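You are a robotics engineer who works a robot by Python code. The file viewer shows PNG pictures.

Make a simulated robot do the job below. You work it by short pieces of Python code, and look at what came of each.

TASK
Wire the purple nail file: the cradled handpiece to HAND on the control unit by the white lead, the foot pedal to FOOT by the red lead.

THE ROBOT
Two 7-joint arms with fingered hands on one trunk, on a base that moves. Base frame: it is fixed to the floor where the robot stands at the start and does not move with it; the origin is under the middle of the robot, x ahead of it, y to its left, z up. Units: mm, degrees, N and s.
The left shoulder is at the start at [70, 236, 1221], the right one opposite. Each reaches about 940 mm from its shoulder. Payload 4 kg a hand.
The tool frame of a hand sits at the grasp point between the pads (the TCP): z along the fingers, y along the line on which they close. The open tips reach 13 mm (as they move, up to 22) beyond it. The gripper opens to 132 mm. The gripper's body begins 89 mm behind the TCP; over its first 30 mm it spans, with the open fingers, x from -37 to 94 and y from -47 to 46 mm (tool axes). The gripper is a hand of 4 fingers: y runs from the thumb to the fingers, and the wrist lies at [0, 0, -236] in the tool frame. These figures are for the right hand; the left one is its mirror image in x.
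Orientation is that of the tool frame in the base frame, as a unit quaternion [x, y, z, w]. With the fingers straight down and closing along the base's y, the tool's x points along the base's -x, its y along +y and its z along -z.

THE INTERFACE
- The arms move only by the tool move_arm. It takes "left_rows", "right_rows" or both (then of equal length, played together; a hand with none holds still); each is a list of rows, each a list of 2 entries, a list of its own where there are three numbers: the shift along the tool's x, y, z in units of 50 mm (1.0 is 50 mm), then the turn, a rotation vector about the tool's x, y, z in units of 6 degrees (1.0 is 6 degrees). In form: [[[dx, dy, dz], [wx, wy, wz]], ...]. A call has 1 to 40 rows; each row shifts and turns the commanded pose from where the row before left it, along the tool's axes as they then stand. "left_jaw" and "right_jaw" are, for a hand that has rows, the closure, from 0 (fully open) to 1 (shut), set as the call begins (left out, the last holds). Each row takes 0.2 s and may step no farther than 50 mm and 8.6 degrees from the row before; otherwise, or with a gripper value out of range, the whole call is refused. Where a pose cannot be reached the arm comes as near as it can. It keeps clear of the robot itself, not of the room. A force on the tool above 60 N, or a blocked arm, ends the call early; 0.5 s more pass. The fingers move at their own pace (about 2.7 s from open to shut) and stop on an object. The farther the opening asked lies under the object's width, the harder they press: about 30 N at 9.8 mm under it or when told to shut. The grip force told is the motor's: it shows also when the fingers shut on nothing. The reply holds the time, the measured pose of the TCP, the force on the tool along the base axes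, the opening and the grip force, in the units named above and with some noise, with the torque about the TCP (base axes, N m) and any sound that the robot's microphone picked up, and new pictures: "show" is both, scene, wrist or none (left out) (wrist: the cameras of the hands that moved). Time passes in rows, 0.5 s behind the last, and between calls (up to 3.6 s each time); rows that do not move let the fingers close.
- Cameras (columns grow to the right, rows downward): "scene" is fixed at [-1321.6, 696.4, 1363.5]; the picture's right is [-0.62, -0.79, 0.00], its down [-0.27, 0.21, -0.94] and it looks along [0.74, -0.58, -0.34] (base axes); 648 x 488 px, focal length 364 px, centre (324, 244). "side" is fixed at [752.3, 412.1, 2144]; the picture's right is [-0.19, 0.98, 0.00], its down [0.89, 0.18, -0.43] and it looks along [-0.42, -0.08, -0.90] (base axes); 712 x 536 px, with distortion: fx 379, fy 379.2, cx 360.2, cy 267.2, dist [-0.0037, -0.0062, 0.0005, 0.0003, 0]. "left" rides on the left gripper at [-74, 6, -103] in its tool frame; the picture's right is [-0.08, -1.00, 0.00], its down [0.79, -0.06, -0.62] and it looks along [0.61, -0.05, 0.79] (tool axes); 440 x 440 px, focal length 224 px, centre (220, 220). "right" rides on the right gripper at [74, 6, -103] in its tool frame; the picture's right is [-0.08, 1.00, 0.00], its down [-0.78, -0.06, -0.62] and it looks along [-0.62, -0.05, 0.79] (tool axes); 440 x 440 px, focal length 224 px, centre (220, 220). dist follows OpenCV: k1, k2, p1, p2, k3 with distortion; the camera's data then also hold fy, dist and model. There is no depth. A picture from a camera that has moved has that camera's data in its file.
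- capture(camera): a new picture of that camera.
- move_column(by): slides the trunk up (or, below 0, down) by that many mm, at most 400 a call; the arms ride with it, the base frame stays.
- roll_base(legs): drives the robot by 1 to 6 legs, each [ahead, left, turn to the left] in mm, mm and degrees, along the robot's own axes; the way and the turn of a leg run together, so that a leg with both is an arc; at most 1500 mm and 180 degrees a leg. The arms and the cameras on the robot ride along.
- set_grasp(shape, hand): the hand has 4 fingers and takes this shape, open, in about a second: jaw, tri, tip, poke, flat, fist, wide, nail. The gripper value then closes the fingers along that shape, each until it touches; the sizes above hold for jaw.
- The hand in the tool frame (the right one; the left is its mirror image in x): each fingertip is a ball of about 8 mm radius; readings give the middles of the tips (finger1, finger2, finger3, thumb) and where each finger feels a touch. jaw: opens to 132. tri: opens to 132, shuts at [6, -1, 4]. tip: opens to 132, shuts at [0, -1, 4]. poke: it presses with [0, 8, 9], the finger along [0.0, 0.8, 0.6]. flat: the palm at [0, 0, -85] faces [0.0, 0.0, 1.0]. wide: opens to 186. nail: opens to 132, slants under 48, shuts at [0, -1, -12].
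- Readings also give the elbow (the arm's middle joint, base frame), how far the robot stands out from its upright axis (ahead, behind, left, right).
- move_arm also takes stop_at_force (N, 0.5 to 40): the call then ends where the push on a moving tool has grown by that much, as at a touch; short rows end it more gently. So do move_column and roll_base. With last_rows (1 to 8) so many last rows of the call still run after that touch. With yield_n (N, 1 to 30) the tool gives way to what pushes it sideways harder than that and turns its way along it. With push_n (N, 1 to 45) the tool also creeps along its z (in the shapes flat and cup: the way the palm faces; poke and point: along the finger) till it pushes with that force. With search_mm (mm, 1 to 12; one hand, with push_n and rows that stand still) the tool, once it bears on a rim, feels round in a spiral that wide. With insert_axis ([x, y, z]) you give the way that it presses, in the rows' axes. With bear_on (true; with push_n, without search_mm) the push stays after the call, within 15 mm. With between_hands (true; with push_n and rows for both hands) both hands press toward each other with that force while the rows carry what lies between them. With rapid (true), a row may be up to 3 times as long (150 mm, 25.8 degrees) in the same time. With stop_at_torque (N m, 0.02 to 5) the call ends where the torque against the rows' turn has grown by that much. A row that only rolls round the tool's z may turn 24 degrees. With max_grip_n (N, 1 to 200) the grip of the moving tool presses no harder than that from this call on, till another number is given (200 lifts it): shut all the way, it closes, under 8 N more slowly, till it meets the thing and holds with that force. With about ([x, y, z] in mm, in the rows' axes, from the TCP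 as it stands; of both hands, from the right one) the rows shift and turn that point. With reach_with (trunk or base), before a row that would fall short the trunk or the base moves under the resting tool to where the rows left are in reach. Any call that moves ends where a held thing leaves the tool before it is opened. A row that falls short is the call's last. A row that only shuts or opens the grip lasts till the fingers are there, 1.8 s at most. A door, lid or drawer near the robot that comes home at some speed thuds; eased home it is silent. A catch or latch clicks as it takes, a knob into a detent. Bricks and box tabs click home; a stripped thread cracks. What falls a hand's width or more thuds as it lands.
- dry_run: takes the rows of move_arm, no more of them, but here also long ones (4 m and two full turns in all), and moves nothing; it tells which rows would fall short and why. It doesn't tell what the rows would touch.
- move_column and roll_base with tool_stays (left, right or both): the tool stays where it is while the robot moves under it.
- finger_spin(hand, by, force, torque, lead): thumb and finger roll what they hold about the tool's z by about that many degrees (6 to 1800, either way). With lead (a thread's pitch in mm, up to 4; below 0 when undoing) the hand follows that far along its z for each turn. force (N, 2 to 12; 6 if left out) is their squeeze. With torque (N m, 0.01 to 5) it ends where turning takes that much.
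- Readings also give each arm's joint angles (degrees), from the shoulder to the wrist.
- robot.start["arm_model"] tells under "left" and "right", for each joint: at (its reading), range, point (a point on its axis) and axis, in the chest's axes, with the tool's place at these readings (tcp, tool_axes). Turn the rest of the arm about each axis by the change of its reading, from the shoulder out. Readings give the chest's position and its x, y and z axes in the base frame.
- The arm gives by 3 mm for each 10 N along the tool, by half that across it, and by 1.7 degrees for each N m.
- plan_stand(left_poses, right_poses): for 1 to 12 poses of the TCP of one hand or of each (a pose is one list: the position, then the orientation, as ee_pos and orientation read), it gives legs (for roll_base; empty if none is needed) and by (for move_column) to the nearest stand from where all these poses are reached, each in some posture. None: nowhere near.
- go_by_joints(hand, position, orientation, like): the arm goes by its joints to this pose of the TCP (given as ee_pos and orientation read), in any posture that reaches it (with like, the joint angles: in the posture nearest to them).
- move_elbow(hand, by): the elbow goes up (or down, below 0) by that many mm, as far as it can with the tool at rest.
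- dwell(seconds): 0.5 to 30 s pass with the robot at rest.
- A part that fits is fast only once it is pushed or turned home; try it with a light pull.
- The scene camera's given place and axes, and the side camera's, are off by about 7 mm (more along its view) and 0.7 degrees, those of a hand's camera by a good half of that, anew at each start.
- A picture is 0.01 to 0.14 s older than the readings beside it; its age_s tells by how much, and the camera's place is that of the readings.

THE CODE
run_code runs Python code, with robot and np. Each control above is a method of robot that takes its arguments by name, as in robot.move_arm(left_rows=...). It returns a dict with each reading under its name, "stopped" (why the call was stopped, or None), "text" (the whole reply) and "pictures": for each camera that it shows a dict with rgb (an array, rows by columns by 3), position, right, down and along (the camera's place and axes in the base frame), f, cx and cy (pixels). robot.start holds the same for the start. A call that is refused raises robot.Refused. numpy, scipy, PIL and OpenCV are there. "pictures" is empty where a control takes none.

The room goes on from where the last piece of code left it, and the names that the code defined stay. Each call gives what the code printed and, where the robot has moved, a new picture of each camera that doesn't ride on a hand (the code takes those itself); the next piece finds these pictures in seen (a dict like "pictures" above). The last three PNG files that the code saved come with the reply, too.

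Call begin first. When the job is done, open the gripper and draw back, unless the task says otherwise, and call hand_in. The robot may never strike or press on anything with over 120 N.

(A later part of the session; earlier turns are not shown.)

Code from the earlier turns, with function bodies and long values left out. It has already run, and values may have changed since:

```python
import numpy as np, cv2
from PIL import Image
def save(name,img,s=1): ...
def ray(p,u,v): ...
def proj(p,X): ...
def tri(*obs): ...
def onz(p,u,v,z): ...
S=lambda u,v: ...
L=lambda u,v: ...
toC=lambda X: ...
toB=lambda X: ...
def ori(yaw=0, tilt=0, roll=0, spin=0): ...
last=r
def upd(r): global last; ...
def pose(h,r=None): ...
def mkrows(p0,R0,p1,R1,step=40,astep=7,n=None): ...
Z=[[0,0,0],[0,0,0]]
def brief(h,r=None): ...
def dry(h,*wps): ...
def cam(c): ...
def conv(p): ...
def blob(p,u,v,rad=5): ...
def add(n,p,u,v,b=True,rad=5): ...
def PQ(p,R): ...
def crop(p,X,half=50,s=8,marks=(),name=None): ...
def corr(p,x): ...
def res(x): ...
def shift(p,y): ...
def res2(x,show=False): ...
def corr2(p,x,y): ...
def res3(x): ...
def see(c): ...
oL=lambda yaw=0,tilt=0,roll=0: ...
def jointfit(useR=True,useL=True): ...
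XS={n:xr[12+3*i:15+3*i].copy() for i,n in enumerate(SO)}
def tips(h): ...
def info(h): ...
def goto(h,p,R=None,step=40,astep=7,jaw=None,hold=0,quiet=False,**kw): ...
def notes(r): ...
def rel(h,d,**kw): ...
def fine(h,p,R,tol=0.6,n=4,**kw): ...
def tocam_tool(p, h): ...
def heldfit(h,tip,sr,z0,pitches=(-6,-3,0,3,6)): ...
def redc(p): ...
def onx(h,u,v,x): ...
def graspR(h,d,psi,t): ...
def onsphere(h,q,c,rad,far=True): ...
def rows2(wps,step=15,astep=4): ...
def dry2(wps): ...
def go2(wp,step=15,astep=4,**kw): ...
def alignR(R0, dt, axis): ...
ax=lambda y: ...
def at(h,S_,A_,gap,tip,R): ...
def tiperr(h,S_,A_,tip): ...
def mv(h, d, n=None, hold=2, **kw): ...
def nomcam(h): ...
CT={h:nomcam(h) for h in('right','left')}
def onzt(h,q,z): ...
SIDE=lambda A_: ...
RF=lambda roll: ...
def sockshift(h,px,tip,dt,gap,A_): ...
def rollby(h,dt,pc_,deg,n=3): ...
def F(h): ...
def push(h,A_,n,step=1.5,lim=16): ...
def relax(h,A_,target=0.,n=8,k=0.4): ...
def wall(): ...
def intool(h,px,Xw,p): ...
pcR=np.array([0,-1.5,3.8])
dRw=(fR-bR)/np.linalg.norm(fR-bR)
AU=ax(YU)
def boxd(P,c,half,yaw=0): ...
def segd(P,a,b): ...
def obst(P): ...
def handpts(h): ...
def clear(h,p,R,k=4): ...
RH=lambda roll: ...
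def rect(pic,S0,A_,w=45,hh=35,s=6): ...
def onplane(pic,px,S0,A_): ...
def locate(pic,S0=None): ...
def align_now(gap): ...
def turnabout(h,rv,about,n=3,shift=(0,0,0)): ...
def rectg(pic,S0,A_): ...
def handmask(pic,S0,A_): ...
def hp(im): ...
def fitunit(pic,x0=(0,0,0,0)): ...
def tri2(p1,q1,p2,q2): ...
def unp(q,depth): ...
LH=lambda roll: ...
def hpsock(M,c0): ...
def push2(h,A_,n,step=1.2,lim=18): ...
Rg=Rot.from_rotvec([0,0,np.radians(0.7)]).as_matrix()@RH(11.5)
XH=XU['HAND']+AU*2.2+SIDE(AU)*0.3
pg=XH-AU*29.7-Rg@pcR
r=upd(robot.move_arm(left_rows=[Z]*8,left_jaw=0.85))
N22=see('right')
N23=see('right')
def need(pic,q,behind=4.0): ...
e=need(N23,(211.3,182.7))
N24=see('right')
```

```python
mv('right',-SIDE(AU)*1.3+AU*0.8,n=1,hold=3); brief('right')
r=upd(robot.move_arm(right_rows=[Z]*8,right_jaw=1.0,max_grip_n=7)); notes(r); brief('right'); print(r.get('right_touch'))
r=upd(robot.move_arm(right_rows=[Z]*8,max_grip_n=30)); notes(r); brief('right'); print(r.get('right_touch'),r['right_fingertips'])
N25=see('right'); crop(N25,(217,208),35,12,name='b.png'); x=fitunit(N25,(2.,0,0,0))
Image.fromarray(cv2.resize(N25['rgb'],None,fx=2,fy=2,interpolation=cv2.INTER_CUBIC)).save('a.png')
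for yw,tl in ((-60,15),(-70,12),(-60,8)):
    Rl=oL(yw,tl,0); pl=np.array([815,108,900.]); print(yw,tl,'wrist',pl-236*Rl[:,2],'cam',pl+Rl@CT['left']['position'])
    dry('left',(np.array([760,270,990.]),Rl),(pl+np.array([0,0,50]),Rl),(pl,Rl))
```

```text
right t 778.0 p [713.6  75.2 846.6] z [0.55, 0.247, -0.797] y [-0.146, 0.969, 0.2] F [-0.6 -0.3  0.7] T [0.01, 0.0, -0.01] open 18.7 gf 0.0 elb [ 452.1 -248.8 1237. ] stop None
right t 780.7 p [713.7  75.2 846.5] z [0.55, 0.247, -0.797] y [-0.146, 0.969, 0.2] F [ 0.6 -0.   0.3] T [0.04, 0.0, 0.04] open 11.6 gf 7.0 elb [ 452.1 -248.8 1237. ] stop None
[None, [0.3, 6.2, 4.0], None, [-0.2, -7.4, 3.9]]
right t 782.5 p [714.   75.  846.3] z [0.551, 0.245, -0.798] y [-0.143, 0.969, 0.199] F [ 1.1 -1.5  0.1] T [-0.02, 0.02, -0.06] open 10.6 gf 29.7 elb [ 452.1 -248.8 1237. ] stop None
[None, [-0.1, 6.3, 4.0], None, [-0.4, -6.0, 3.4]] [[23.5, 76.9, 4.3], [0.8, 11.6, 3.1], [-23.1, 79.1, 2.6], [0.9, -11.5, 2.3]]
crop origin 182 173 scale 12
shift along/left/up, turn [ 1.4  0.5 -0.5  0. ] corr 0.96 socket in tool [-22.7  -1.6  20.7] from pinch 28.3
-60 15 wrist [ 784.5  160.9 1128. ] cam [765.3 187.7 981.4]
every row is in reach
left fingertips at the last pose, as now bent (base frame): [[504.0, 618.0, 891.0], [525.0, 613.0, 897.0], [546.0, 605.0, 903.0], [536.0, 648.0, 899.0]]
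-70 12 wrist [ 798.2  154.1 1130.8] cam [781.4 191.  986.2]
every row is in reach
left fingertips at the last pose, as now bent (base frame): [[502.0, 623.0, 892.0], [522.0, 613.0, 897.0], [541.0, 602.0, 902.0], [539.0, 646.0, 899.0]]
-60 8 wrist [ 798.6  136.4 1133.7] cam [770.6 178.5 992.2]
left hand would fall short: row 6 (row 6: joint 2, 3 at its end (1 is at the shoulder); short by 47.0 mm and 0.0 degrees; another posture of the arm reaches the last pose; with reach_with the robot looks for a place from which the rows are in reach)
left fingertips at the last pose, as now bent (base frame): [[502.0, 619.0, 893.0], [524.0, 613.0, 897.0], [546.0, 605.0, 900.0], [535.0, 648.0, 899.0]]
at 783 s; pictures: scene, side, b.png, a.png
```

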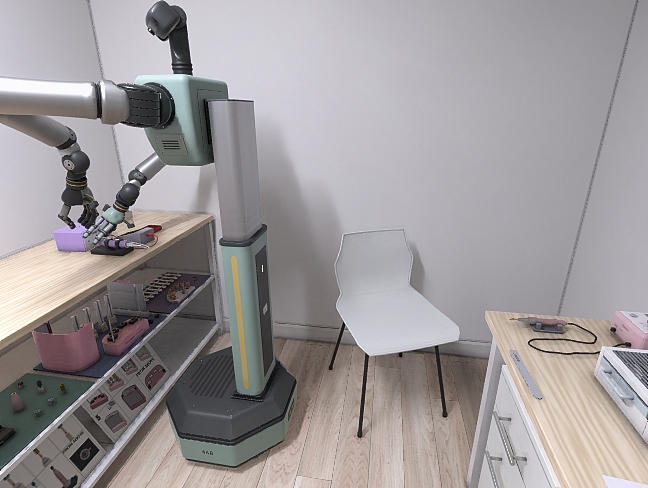

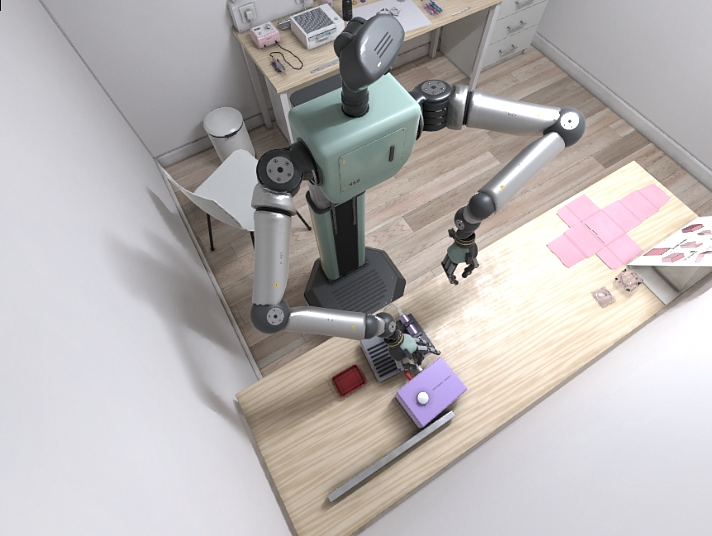

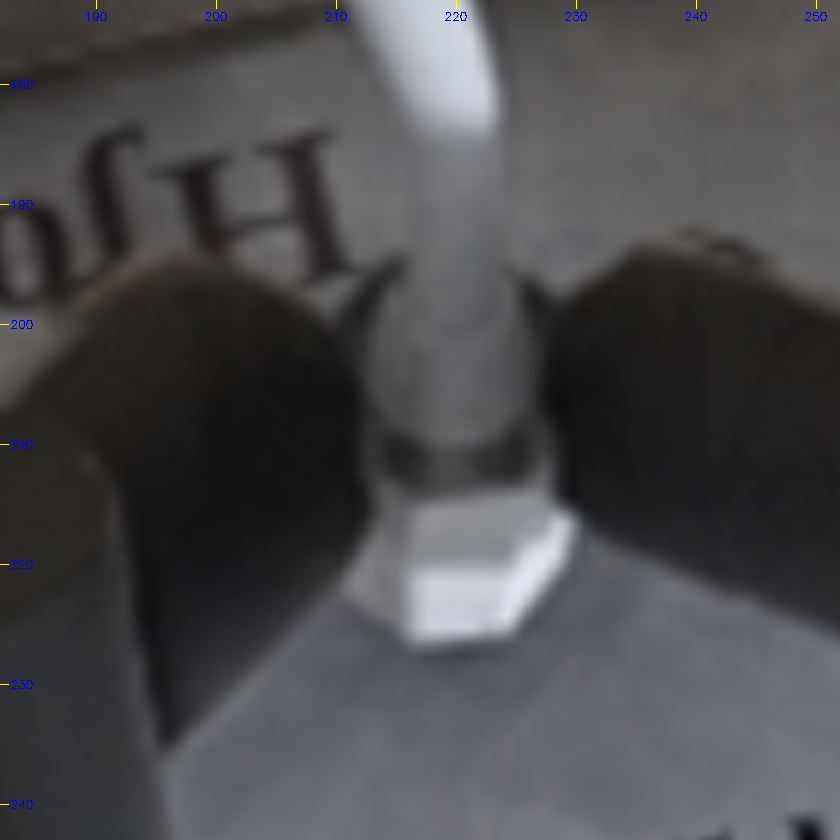

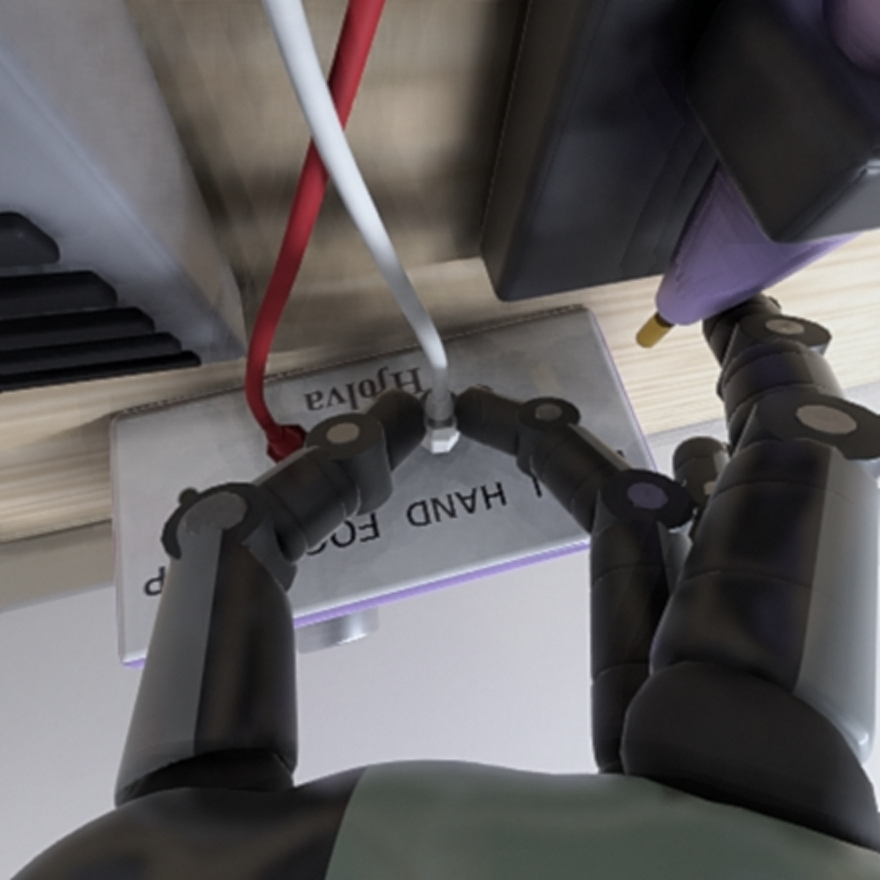

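```python
Rl=oL(-60,15,0); pl=np.array([812,108,900.])
r=goto('left',np.array([760,270,990.]),Rl,step=30,hold=1)
r=goto('left',pl+np.array([0,0,45]),Rl,step=20,hold=2,stop_at_force=4); print(F('right'))
M14=see('left'); Image.fromarray(cv2.resize(M14['rgb'],None,fx=2,fy=2,interpolation=cv2.INTER_CUBIC)).save('a.png'); print(tips('left'))
```

```text
left t 784.6 p [760.6 269.5 989.9] z [0.129, -0.23, -0.965] y [-0.867, -0.499, 0.003] F [ 1.4 -0.4 -0.1] T [0.0, 0.0, 0.0] open 20.5 gf 0.1 elb [ 525.1  519.6 1411.7] stop None
left t 792.9 p [810.9 108.4 946. ] z [0.129, -0.217, -0.968] y [-0.867, -0.498, -0.003] F [-0.4 -0.6  0.5] T [-0.04, -0.0, 0.03] open 20.5 gf 0.2 elb [ 537.2  327.4 1348.3] stop None
[1.  0.2 0. ]
[[784.8 117.7 934.6]
 [795.3  98.9 941.3]
 [806.5  78.8 947.4]
 [828.6 117.9 943.4]]
at 793 s; pictures: scene, side, a.png
```

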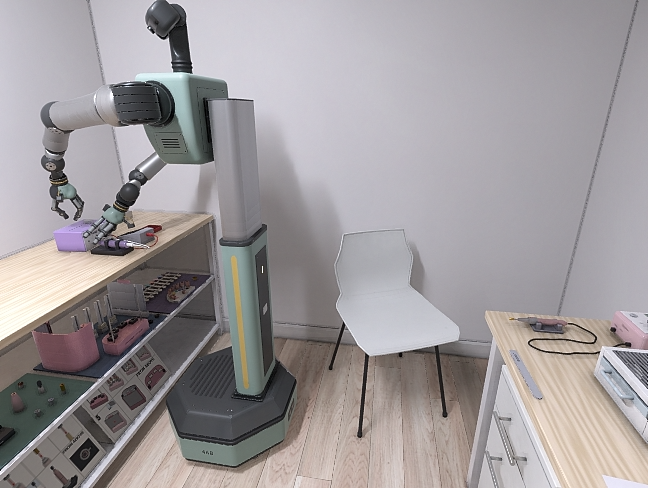

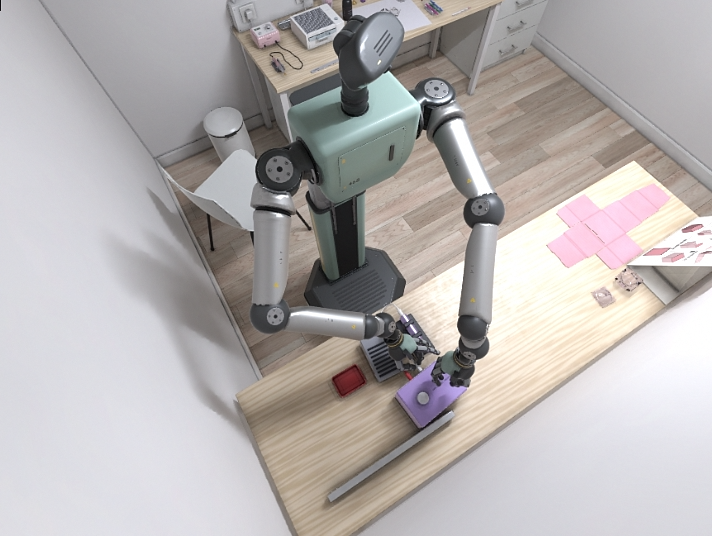

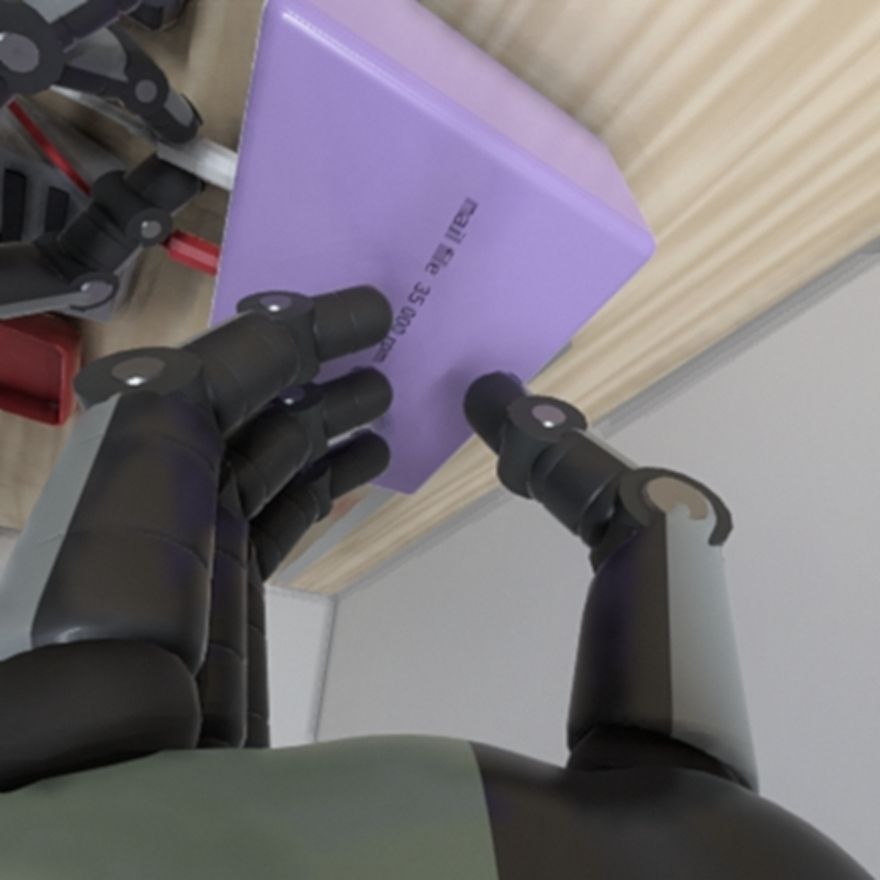

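```python
r=mv('left',[2,-3,-42],n=12,hold=2,stop_at_force=3); brief('left'); print(r.get('left_touch'),tips('left'))
for i in range(10):
    if F('left')[2]>17: break
    r=mv('left',[0,0,-1.5],n=1,hold=3); print(i,F('left'),'right',F('right'),[t for t in (r.get('left_touch') or []) if t])
brief('left'); print(tips('left'))
r=upd(robot.dwell(seconds=1.0)); print(F('left'),F('right'))
M15=see('left'); Image.fromarray(cv2.resize(M15['rgb'],None,fx=2,fy=2,interpolation=cv2.INTER_CUBIC)).save('a.png')
```

```text
left t 795.8 p [814.6 105.7 911.1] z [0.127, -0.216, -0.968] y [-0.867, -0.498, -0.003] F [-0.4 -0.   1. ] T [0.03, 0.02, 0.02] open 20.6 gf 0.0 elb [ 525.2  301.9 1309.6] stop stopped in row 12 (left hand): the force on the tool changed by as much as was asked; the commanded pose now lies on the row's line, as far along as the tool got
None [[788.5 114.9 899.7]
 [799.1  96.2 906.4]
 [810.2  76.1 912.5]
 [832.3 115.2 908.5]]
0 [-0.1 -1.9  3.7] right [ 1.4  0.6 -0.9] [[-28.3, 16.4, 13.9]]
1 [ 0.4 -1.3  5.4] right [0.5 0.7 0. ] [[-28.2, 15.8, 14.1]]
2 [-0.1 -2.   9.1] right [1.7 0.4 0.2] [[-28.2, 16.3, 13.9]]
3 [-1.4 -2.5 11.8] right [1.3 0.8 0.2] [[-27.0, 16.3, 13.8]]
4 [-0.3 -2.1 16.2] right [3.1 0.3 0.2] [[-28.6, 16.3, 14.4]]
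5 [-0.2 -2.6 16.8] right [ 2.2  0.8 -1.1] [[-28.2, 16.2, 14.5]]
6 [ 1.6 -3.1 17.2] right [1.7 0.4 0. ] [[-27.6, 16.2, 14.1]]
left t 802.3 p [813.2 105.2 909.9] z [0.121, -0.216, -0.969] y [-0.865, -0.501, 0.004] F [ 1.6 -3.1 17.2] T [0.12, 0.44, 0.07] open 20.5 gf 0.0 elb [ 518.9  294.9 1308.7] stop None
[[787.8 115.  899.3]
 [797.7  95.6 905.3]
 [809.   75.6 911.3]
 [830.9 114.7 907.2]]
[ 0.1 -2.7 18.1] [ 2.1  0.9 -0.9]
at 803 s; pictures: scene, side, a.png
```

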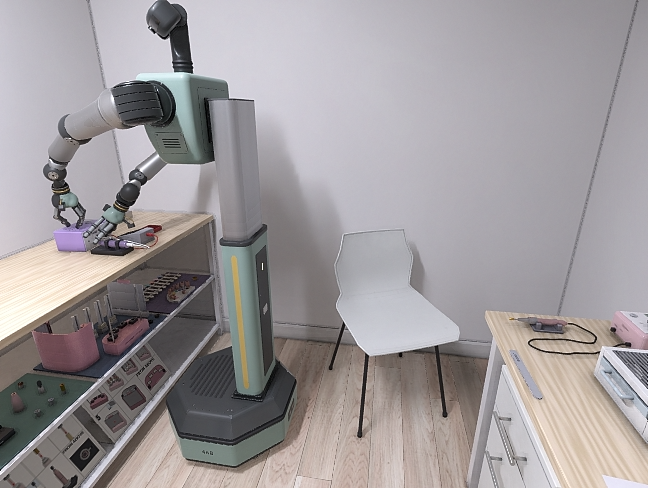

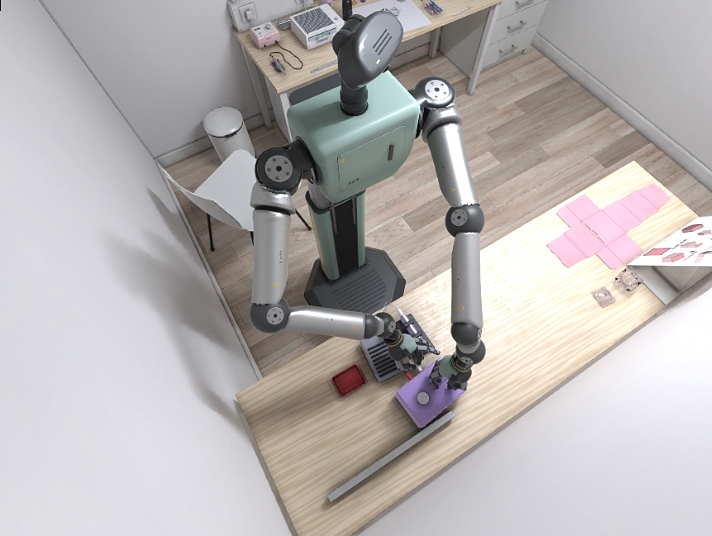

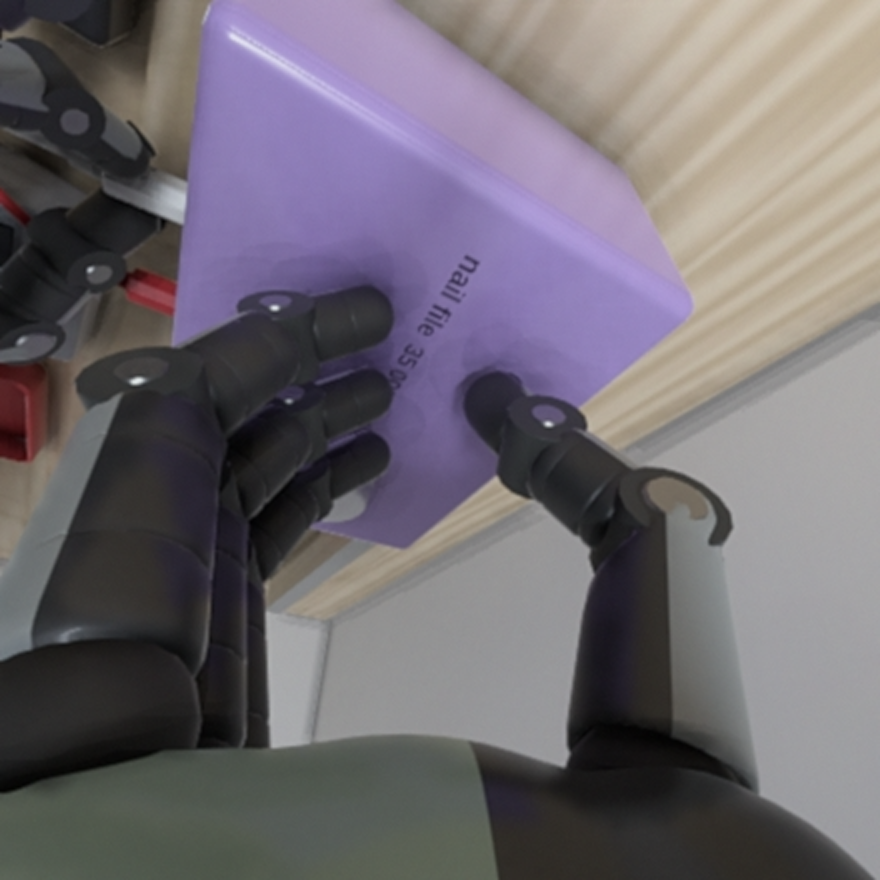

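```python
push2('right',AU,13,step=1.2,lim=16)
N26=see('right'); crop(N26,(217,208),35,12,name='b.png'); x=fitunit(N26,(2.,0,0,0)); brief('right')
Image.fromarray(cv2.resize(N26['rgb'],None,fx=2,fy=2,interpolation=cv2.INTER_CUBIC)).save('a.png')
```

```text
0 s 718.7 F along/left/up [-2.8 -0.2 -0.8] open  touch [[0.1, 6.7, 5.0], [0.2, -5.4, 2.5]] other [ 1.5 -2.6 18. ] None
1 s 718.7 F along/left/up [-3.6 -0.5  0.1] open  touch [[-0.2, 6.6, 3.5], [-0.2, -6.4, 3.0]] other [ 2.  -2.7 18. ] None
2 s 718.9 F along/left/up [-4.6 -1.2  0.4] open  touch [[0.0, 7.2, 2.7], [-0.4, -6.0, 2.8]] other [ 2.3 -2.8 18.3] None
3 s 718.2 F along/left/up [-5.8  0.2  0.9] open  touch [[0.5, 6.6, 3.3], [-0.1, -6.2, 3.9]] other [ 2.5 -3.1 18.5] None
4 s 718.5 F along/left/up [-6.9 -0.4  0.9] open  touch [[0.8, 7.1, 3.1], [0.0, -6.4, 2.5]] other [ 3.1 -2.5 17.7] None
5 s 718.6 F along/left/up [-9.1 -0.1  0.5] open  touch [[0.4, 7.7, 2.9], [-0.1, -6.2, 2.7]] other [ 3.3 -3.8 17.3] None
6 s 719.3 F along/left/up [-10.5  -0.8   1.9] open  touch [[-0.1, 6.8, 3.4], [-0.5, -6.6, 3.0]] other [ 3.8 -3.4 15.6] None
7 s 723.6 F along/left/up [-8.7 -0.7  0.5] open  touch [[0.3, 6.8, 2.5], [0.6, -6.1, 2.7]] other [ 2.4 -3.1 18.2] None
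   !! heard: snap
8 s 723.9 F along/left/up [-9.6 -0.4  0.5] open  touch [[0.0, 6.6, 2.8], [0.1, -5.0, 3.0]] other [ 3.2 -3.3 17.3] None
crop origin 182 173 scale 12
shift along/left/up, turn [1.5 0.5 0.2 0.1] corr 0.93 socket in tool [-18.7  -0.6  17. ] from pinch 22.9
right t 812.0 p [720.1  74.1 845.5] z [0.544, 0.251, -0.801] y [-0.147, 0.968, 0.203] F [-9.5 -1.4  0.5] T [-0.02, 0.03, -0.03] open 10.6 gf 30.0 elb [ 456.1 -244.2 1239.2] stop None
at 812 s; pictures: scene, side, b.png, a.png
```

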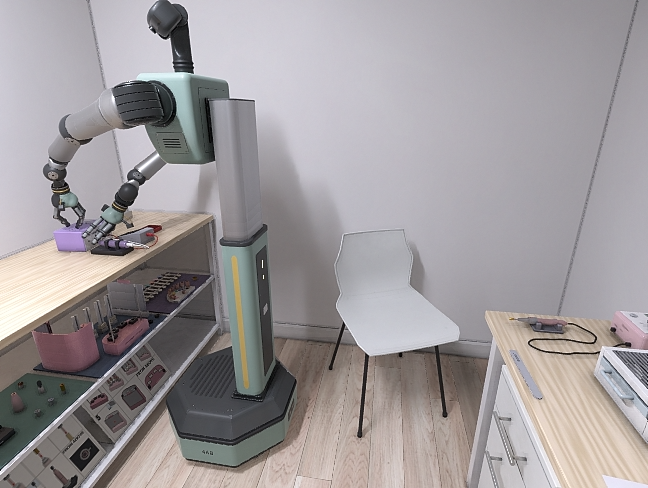

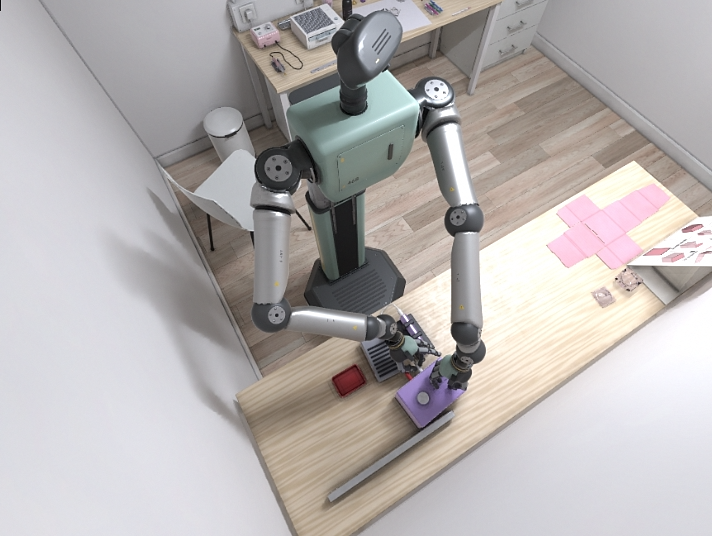

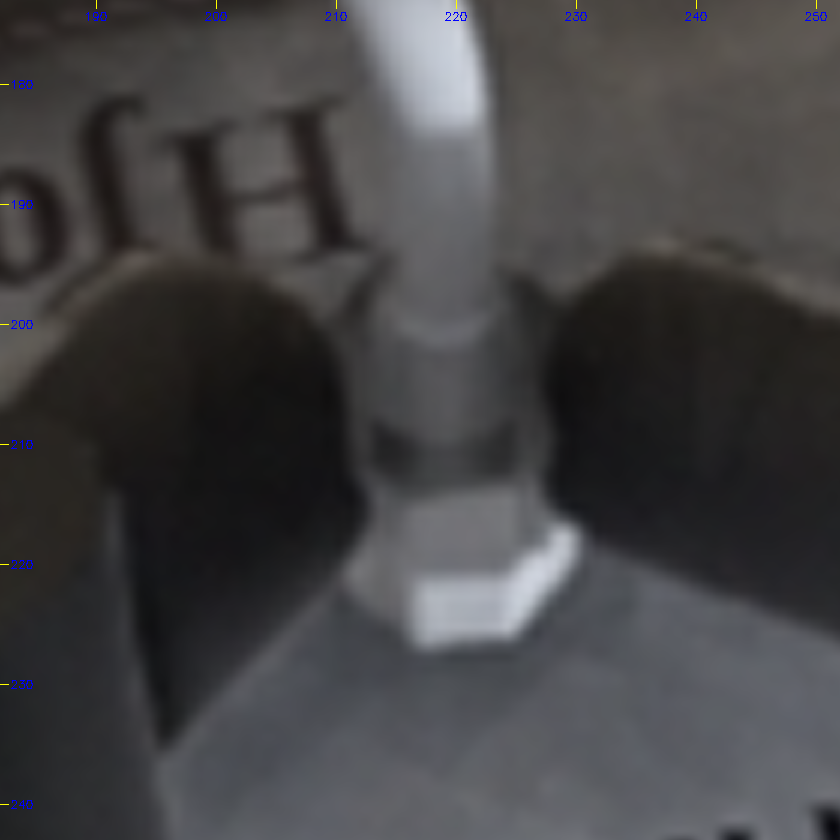

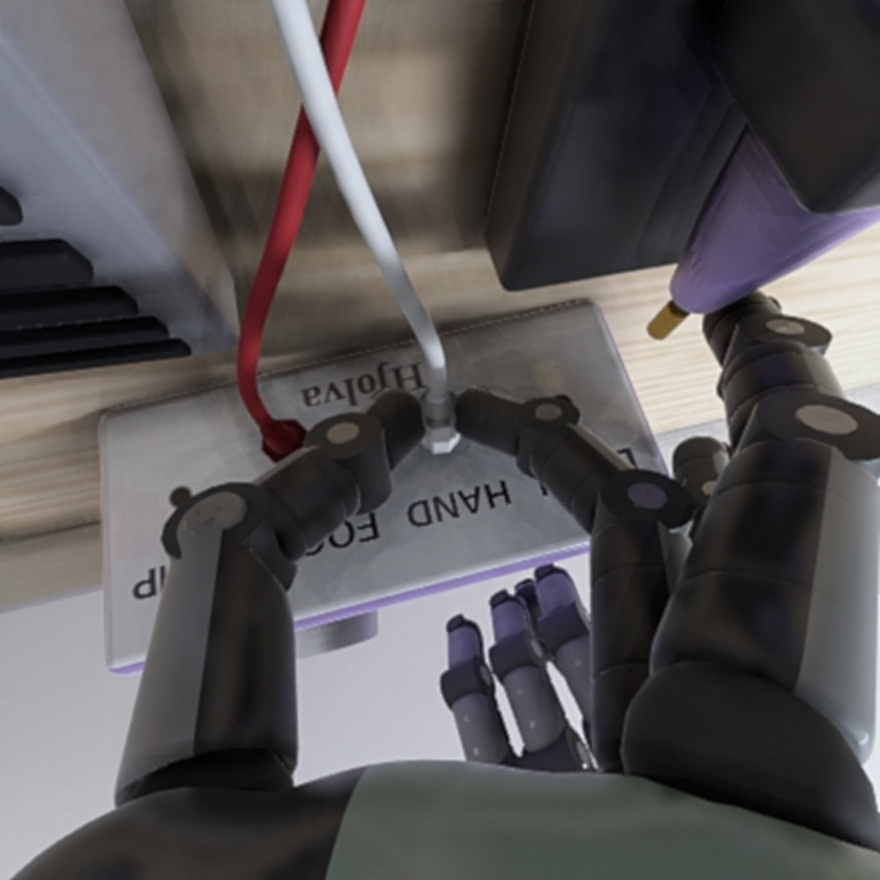

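```python
push2('right',AU,1,step=1.2,lim=14)
x=fitunit(see('right'),(2.,0,0,0))
relax('right',AU,0.,n=10,k=0.5)
relax('right',AU,4.5,n=6,k=0.5); r=upd(robot.dwell(seconds=1.0)); notes(r); print('pull',F('right'))
x=fitunit(see('right'),(2.,0,0,0))
relax('right',AU,0.,n=8,k=0.5)
r=mv('left',[0,0,14],n=7,hold=2); brief('left'); print(F('right'))
r=mv('left',[0,10,40],n=3,hold=1)
goto('left',np.array([700,300,1000.]),oL(-45,15,0),step=30,hold=1)
relax('right',AU,0.,n=4,k=0.5); r=upd(robot.dwell(seconds=0.8)); brief('right'); x=fitunit(see('right'),(2.,0,0,0))
```

```text
0 s 724.0 F along/left/up [-9.1  0.3 -0.6] open  touch [[-0.5, 7.4, 2.8], [0.2, -6.9, 3.2]] other [ 3.8 -3.6 16.7] None
shift along/left/up, turn [1.5 0.6 0.2 0. ] corr 0.93 socket in tool [-18.6  -0.6  17.1] from pinch 22.9
  relax right F [ 0.3 -0.4  0.3] s 723.5
  relax right F [ 4.2  0.2 -0.2] s 723.1
pull [ 4.6  1.1 -0.1]
shift along/left/up, turn [ 1.5  0.8  0.6 -0.2] corr 0.94 socket in tool [-18.7  -0.9  18.2] from pinch 23.5
  relax right F [ 0.3  0.1 -0.5] s 723.4
left t 824.7 p [813.7 106.7 914.4] z [0.127, -0.218, -0.968] y [-0.866, -0.5, -0.001] F [-0.2  0.7  0. ] T [0.01, 0.01, 0.02] open 21.0 gf 0.1 elb [ 526.4  306.1 1317.7] stop None
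[-0.8 -1.8  0.9]
left t 828.9 p [701.6 300.  999.3] z [0.185, -0.186, -0.965] y [-0.711, -0.704, -0.001] F [-0.   0.7 -0.1] T [-0.0, 0.01, 0.0] open 20.9 gf 0.1 elb [ 496.5  581.  1407.1] stop None
  relax right F [ 0.8 -2.6  0.1] s 722.9
right t 832.4 p [719.1  74.3 845.4] z [0.549, 0.247, -0.798] y [-0.144, 0.969, 0.201] F [ 0.7 -3.7  0.6] T [-0.01, -0.02, -0.05] open 10.8 gf 30.6 elb [ 454.7 -242.9 1244.4] stop None
shift along/left/up, turn [ 1.2  0.8 -0.7 -0.1] corr 0.9 socket in tool [-18.9  -1.4  17.5] from pinch 23.3
at 832 s; pictures: scene, side
```

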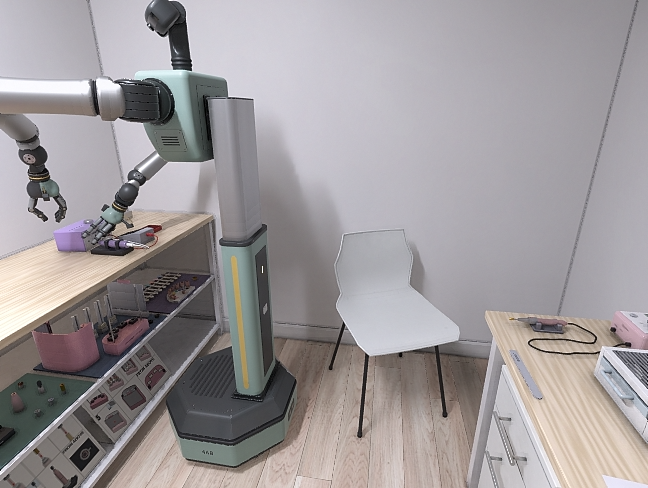

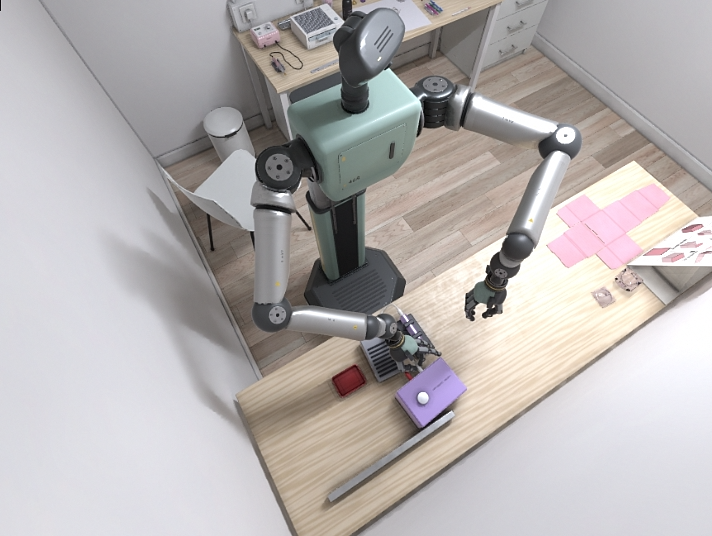

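```python
relax('right',SIDE(AU),0.,n=4,k=0.35); brief('right')
r=upd(robot.move_arm(right_rows=[Z]*7,right_jaw=0.86)); notes(r); brief('right'); print(r.get('right_touch'))
r=mv('right',np.array([0,0,20.])-AU*3,n=6,hold=1,stop_at_force=3.5); brief('right'); print(r.get('right_touch'))
if not r['stopped']:
    r=mv('right',[0,0,65.],n=5,hold=1); brief('right')
    dry('right',(np.array([742,90,930.]),ori(95,0,0)))
    goto('right',np.array([742,90,930.]),ori(95,0,0),hold=3); wall()
    N27=see('right'); Image.fromarray(cv2.resize(N27['rgb'],None,fx=2,fy=2,interpolation=cv2.INTER_CUBIC)).save('a.png')
    crop(N27,np.array([738,55,845.]),50,9,name='b.png');
```

```text
relax right F [2.7 1.2 0.4] s 3.8
right t 834.0 p [719.5  75.6 845.5] z [0.551, 0.247, -0.797] y [-0.144, 0.969, 0.2] F [2.7 1.2 0.4] T [0.01, 0.01, 0.02] open 10.8 gf 30.0 elb [ 456.8 -245.8 1241.4] stop None
right t 836.5 p [719.3  75.3 845.4] z [0.551, 0.248, -0.797] y [-0.146, 0.969, 0.2] F [0.2 0.9 0.3] T [0.02, -0.01, 0.04] open 18.7 gf 0.0 elb [ 456.8 -245.8 1241.4] stop None
None
right t 838.1 p [716.2  73.1 865.5] z [0.551, 0.248, -0.797] y [-0.146, 0.969, 0.2] F [-0.2  0.3  0.7] T [0.05, 0.01, 0.0] open 18.7 gf 0.0 elb [ 454.1 -255.3 1248.6] stop None
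None
right t 839.5 p [713.7  73.5 932.4] z [0.551, 0.247, -0.797] y [-0.144, 0.969, 0.2] F [ 0.6 -0.1 -0.4] T [0.01, 0.01, 0.0] open 18.7 gf 0.0 elb [ 452.1 -275.  1275.5] stop None
every row is in reach
right fingertips at the last pose, as now bent (base frame): [[438.0, 480.0, 937.0], [477.0, 556.0, 923.0], [402.0, 508.0, 940.0], [501.0, 581.0, 925.0]]
right t 843.8 p [742.5  88.6 929.1] z [-0.002, -0.001, -1.0] y [-0.997, -0.083, 0.002] F [ 0.3  0.3 -0.4] T [-0.03, 0.01, 0.0] open 18.7 gf 0.1 elb [ 543.2  -83.5 1362.9] stop None
  right extent v -163
crop origin 177 59 scale 9
at 844 s; pictures: scene, side, a.png, b.png
```

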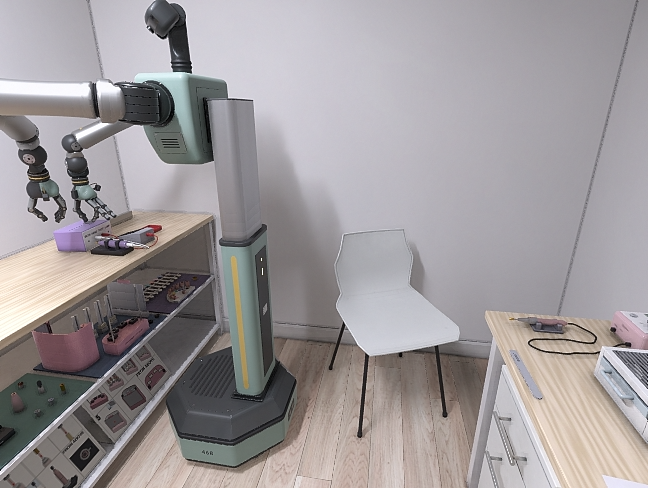

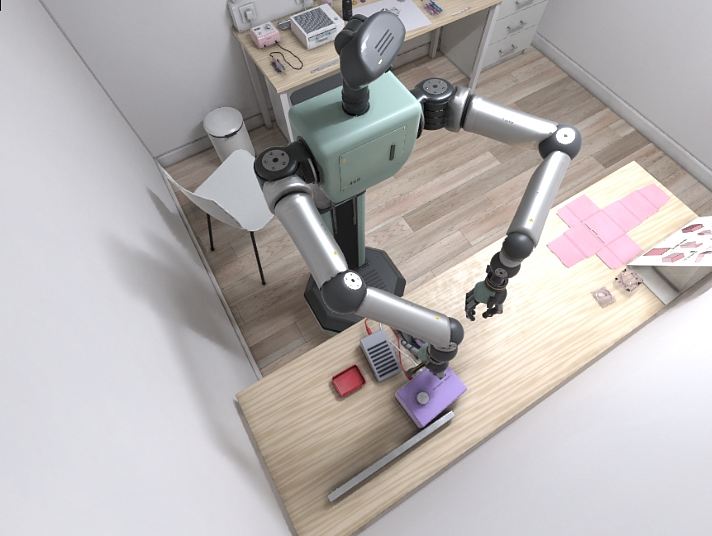

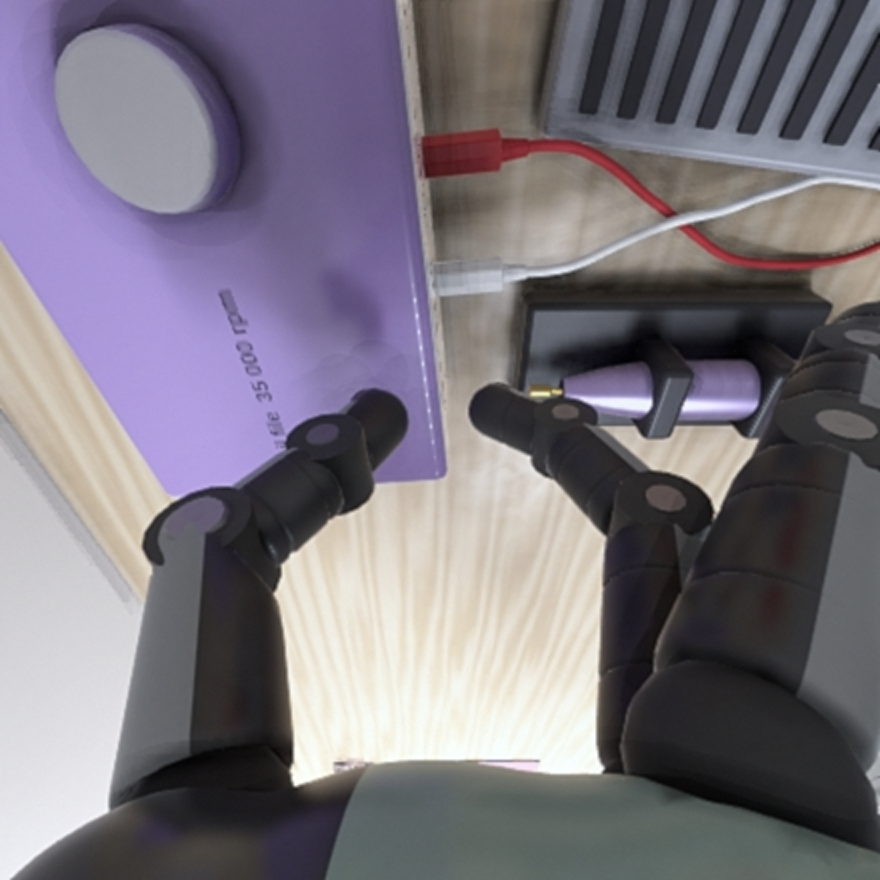

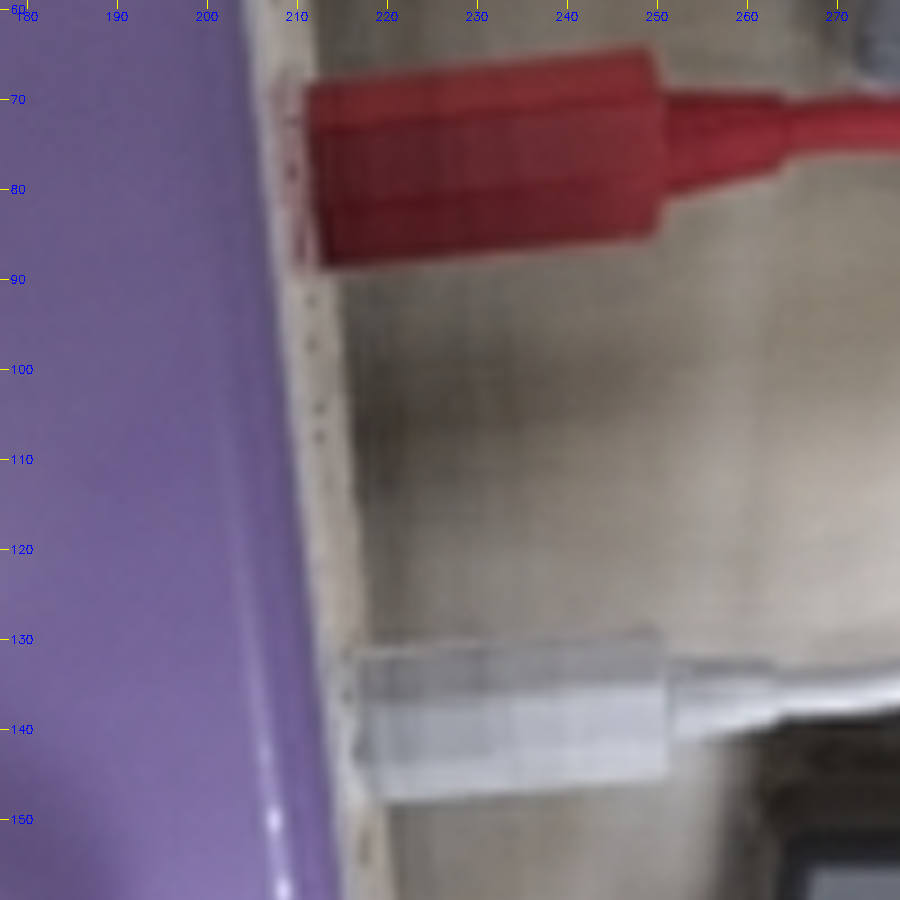

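```python
dry('right',(np.array([548,45,935.]),ori(90,0,0)))
goto('right',np.array([548,45,935.]),ori(90,0,0),jaw=0.5,hold=4); wall()
N28=see('right'); Image.fromarray(cv2.resize(N28['rgb'],None,fx=2,fy=2,interpolation=cv2.INTER_CUBIC)).save('a.png')
print(XS)
a=crop(N28,np.array([542,131,842.]),32,9); b=crop(N28,np.array([540,-7,842.]),32,9); Image.fromarray(np.hstack([a,b])).save('b.png')
```

```text
every row is in reach
right fingertips at the last pose, as now bent (base frame): [[318.0, 320.0, 943.0], [362.0, 393.0, 929.0], [284.0, 351.0, 946.0], [388.0, 416.0, 931.0]]
right t 846.3 p [551.3  44.8 936.1] z [-0.001, 0.002, -1.0] y [-1.0, -0.001, 0.001] F [-0.   0.8  0.4] T [0.0, -0.03, 0.01] open 65.8 gf 0.0 elb [ 511.5 -207.3 1371.9] stop None
  right extent v -280
{'DC': array([736.9, 121.9, 841.8]), 'HAND': array([740.4,  78.2, 841.9]), 'FOOT': array([743.7,  34.5, 842. ]), 'LAMP': array([747.1,  -9.2, 842. ]), 'PED': array([547.8,  -1.2, 841.5]), 'HP': array([550.4, 130.9, 841.4])}
crop origin 201 191 scale 9
crop origin 196 49 scale 9
at 846 s; pictures: scene, side, a.png, b.png
```

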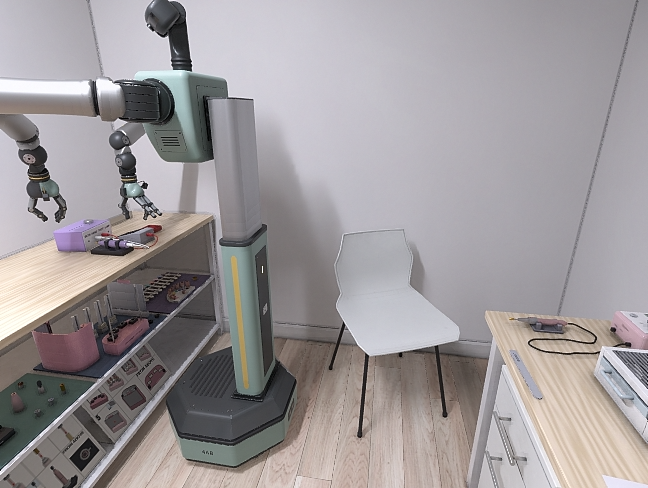

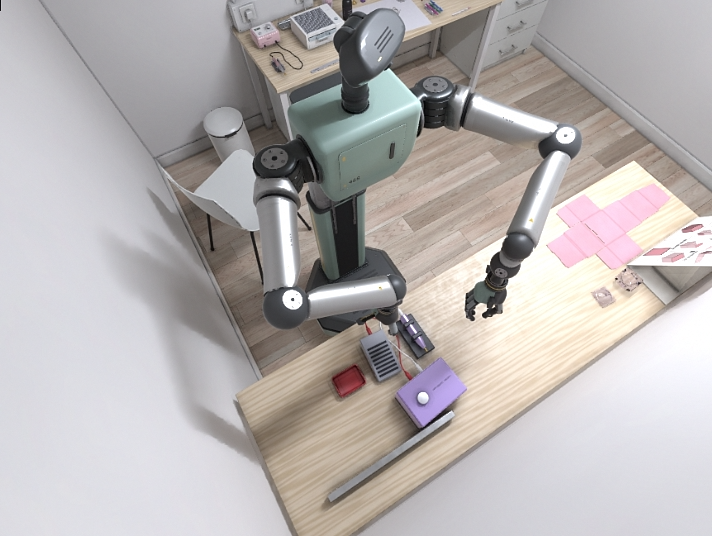

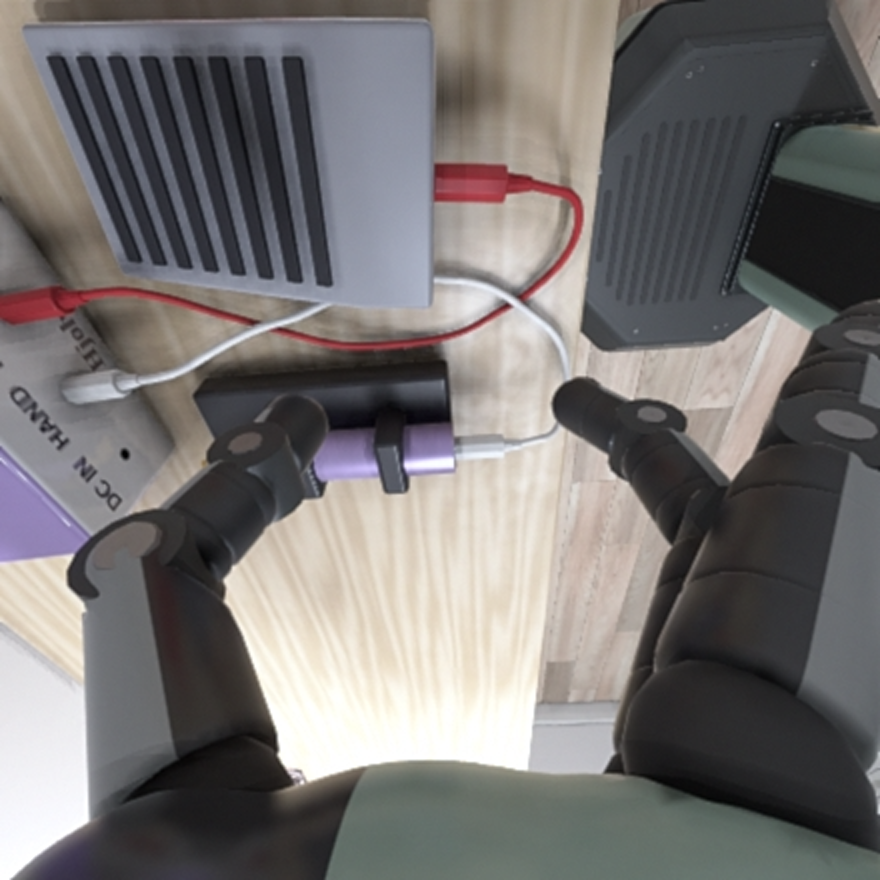

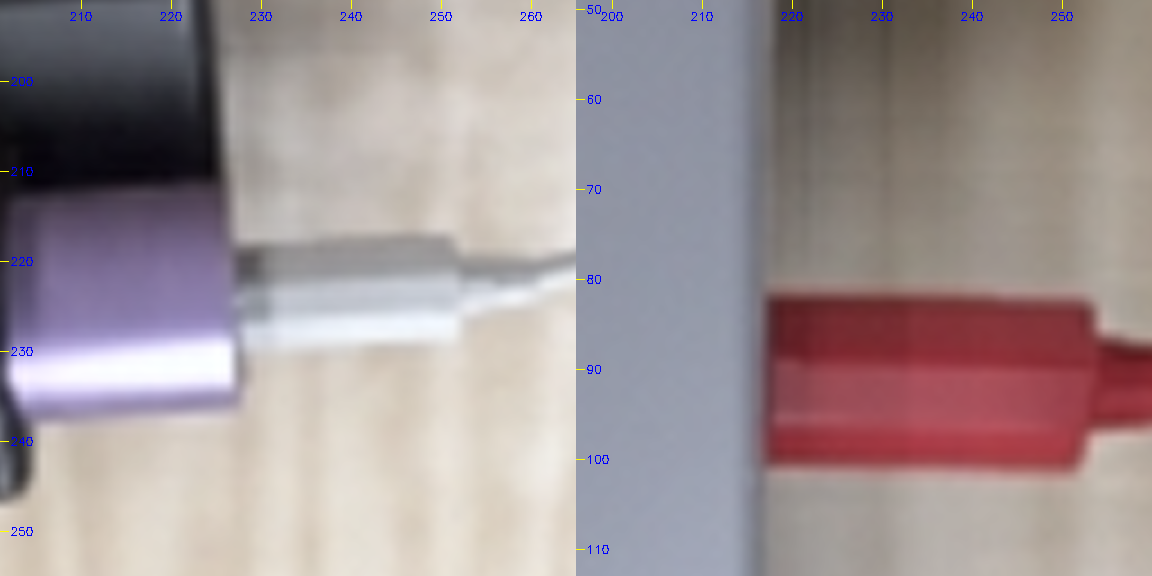

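```python
dry('right',(np.array([540,30,1010.]),ori(80,10,0)),(np.array([470,-20,1030.]),ori(45,25,0)))
dry('left',(np.array([520,400,1040.]),oL(-30,25,0)))
goto('right',np.array([540,30,1010.]),ori(80,10,0),jaw=0.0,hold=1)
goto('right',np.array([470,-20,1030.]),ori(45,25,0),hold=2); wall()
goto('left',np.array([520,400,1040.]),oL(-30,25,0),jaw=0.0,hold=6)
r=upd(robot.dwell(seconds=3)); notes(r); brief('left'); brief('right')
s0=robot.start['pictures']['side']['rgb']; s1=robot.capture(camera='side')['pictures']['side']['rgb']
cr=lambda im: cv2.resize(im[285:465,300:500],None,fx=3.5,fy=3.5,interpolation=cv2.INTER_CUBIC)
Image.fromarray(np.hstack([cr(s0),cr(s1)])).save('a.png')
N29=see('right'); Image.fromarray(cv2.resize(N29['rgb'],None,fx=2,fy=2,interpolation=cv2.INTER_CUBIC)).save('b.png')
Image.fromarray(np.hstack([s0,s1])).save('c.png')
```

```text
right hand would fall short: row 4 (row 4: joint 4 at its end (1 is at the shoulder); short by 21.0 mm and 9.0 degrees; the last pose is in reach with the trunk moved by 50.0 mm; with reach_with the robot looks for a place from which the rows are in reach)
right fingertips at the last pose, as now bent (base frame): [[259.0, 281.0, 1026.0], [318.0, 305.0, 1023.0], [257.0, 321.0, 1048.0], [402.0, 301.0, 1025.0]]
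left hand would fall short: row 3 (row 3: joint 4 at its end (1 is at the shoulder); short by 3.0 mm and 0.0 degrees; another posture of the arm reaches the last pose; with reach_with the robot looks for a place from which the rows are in reach)
left fingertips at the last pose, as now bent (base frame): [[101.0, 621.0, 1025.0], [121.0, 626.0, 1035.0], [141.0, 630.0, 1045.0], [112.0, 663.0, 1037.0]]
right t 847.6 p [ 539.9   31.  1006.9] z [0.03, 0.166, -0.986] y [-0.985, 0.174, -0.001] F [0.6 0.5 0.7] T [-0.01, 0.02, 0.01] open 126.2 gf 0.2 elb [ 465.  -282.8 1402.2] stop None
   !! right hand out of reach, approached as far as the arm can: row 5 (row 5: joint 4 at its end (1 is at the shoulder); short by 7.0 mm and 3.0 degrees)
right t 849.2 p [ 485.9   -9.3 1026. ] z [0.23, 0.289, -0.929] y [-0.805, 0.593, -0.014] F [ 0.4 -0.2  0.4] T [-0.03, 0.01, 0.03] open 131.9 gf 0.0 elb [ 357.1 -375.4 1371.1] stop None
  right extent v -441
   !! left hand out of reach, approached as far as the arm can: row 6 (row 6: joint 4 at its end (1 is at the shoulder); short by 3.0 mm and 0.0 degrees)
left t 851.2 p [ 522.3  395.5 1037.8] z [0.364, -0.211, -0.907] y [-0.501, -0.866, 0.0] F [-0.8 -0.4 -0.4] T [-0.01, -0.0, -0.01] open 128.3 gf 0.0 elb [ 327.1  727.2 1390.3] stop None
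left t 854.2 p [ 522.1  395.6 1038.1] z [0.364, -0.211, -0.907] y [-0.501, -0.866, 0.0] F [ 0.4 -0.2 -0.3] T [0.02, 0.01, 0.0] open 131.2 gf 0.0 elb [ 327.9  729.2 1394. ] stop None
right t 854.2 p [ 484.9   -8.2 1026.5] z [0.229, 0.29, -0.929] y [-0.807, 0.591, -0.015] F [-0.6  0.4 -0.6] T [-0.03, -0.03, -0.01] open 131.9 gf 0.2 elb [ 356.4 -369.2 1372.9] stop None
at 854 s; pictures: scene, side, a.png, b.png, c.png
```

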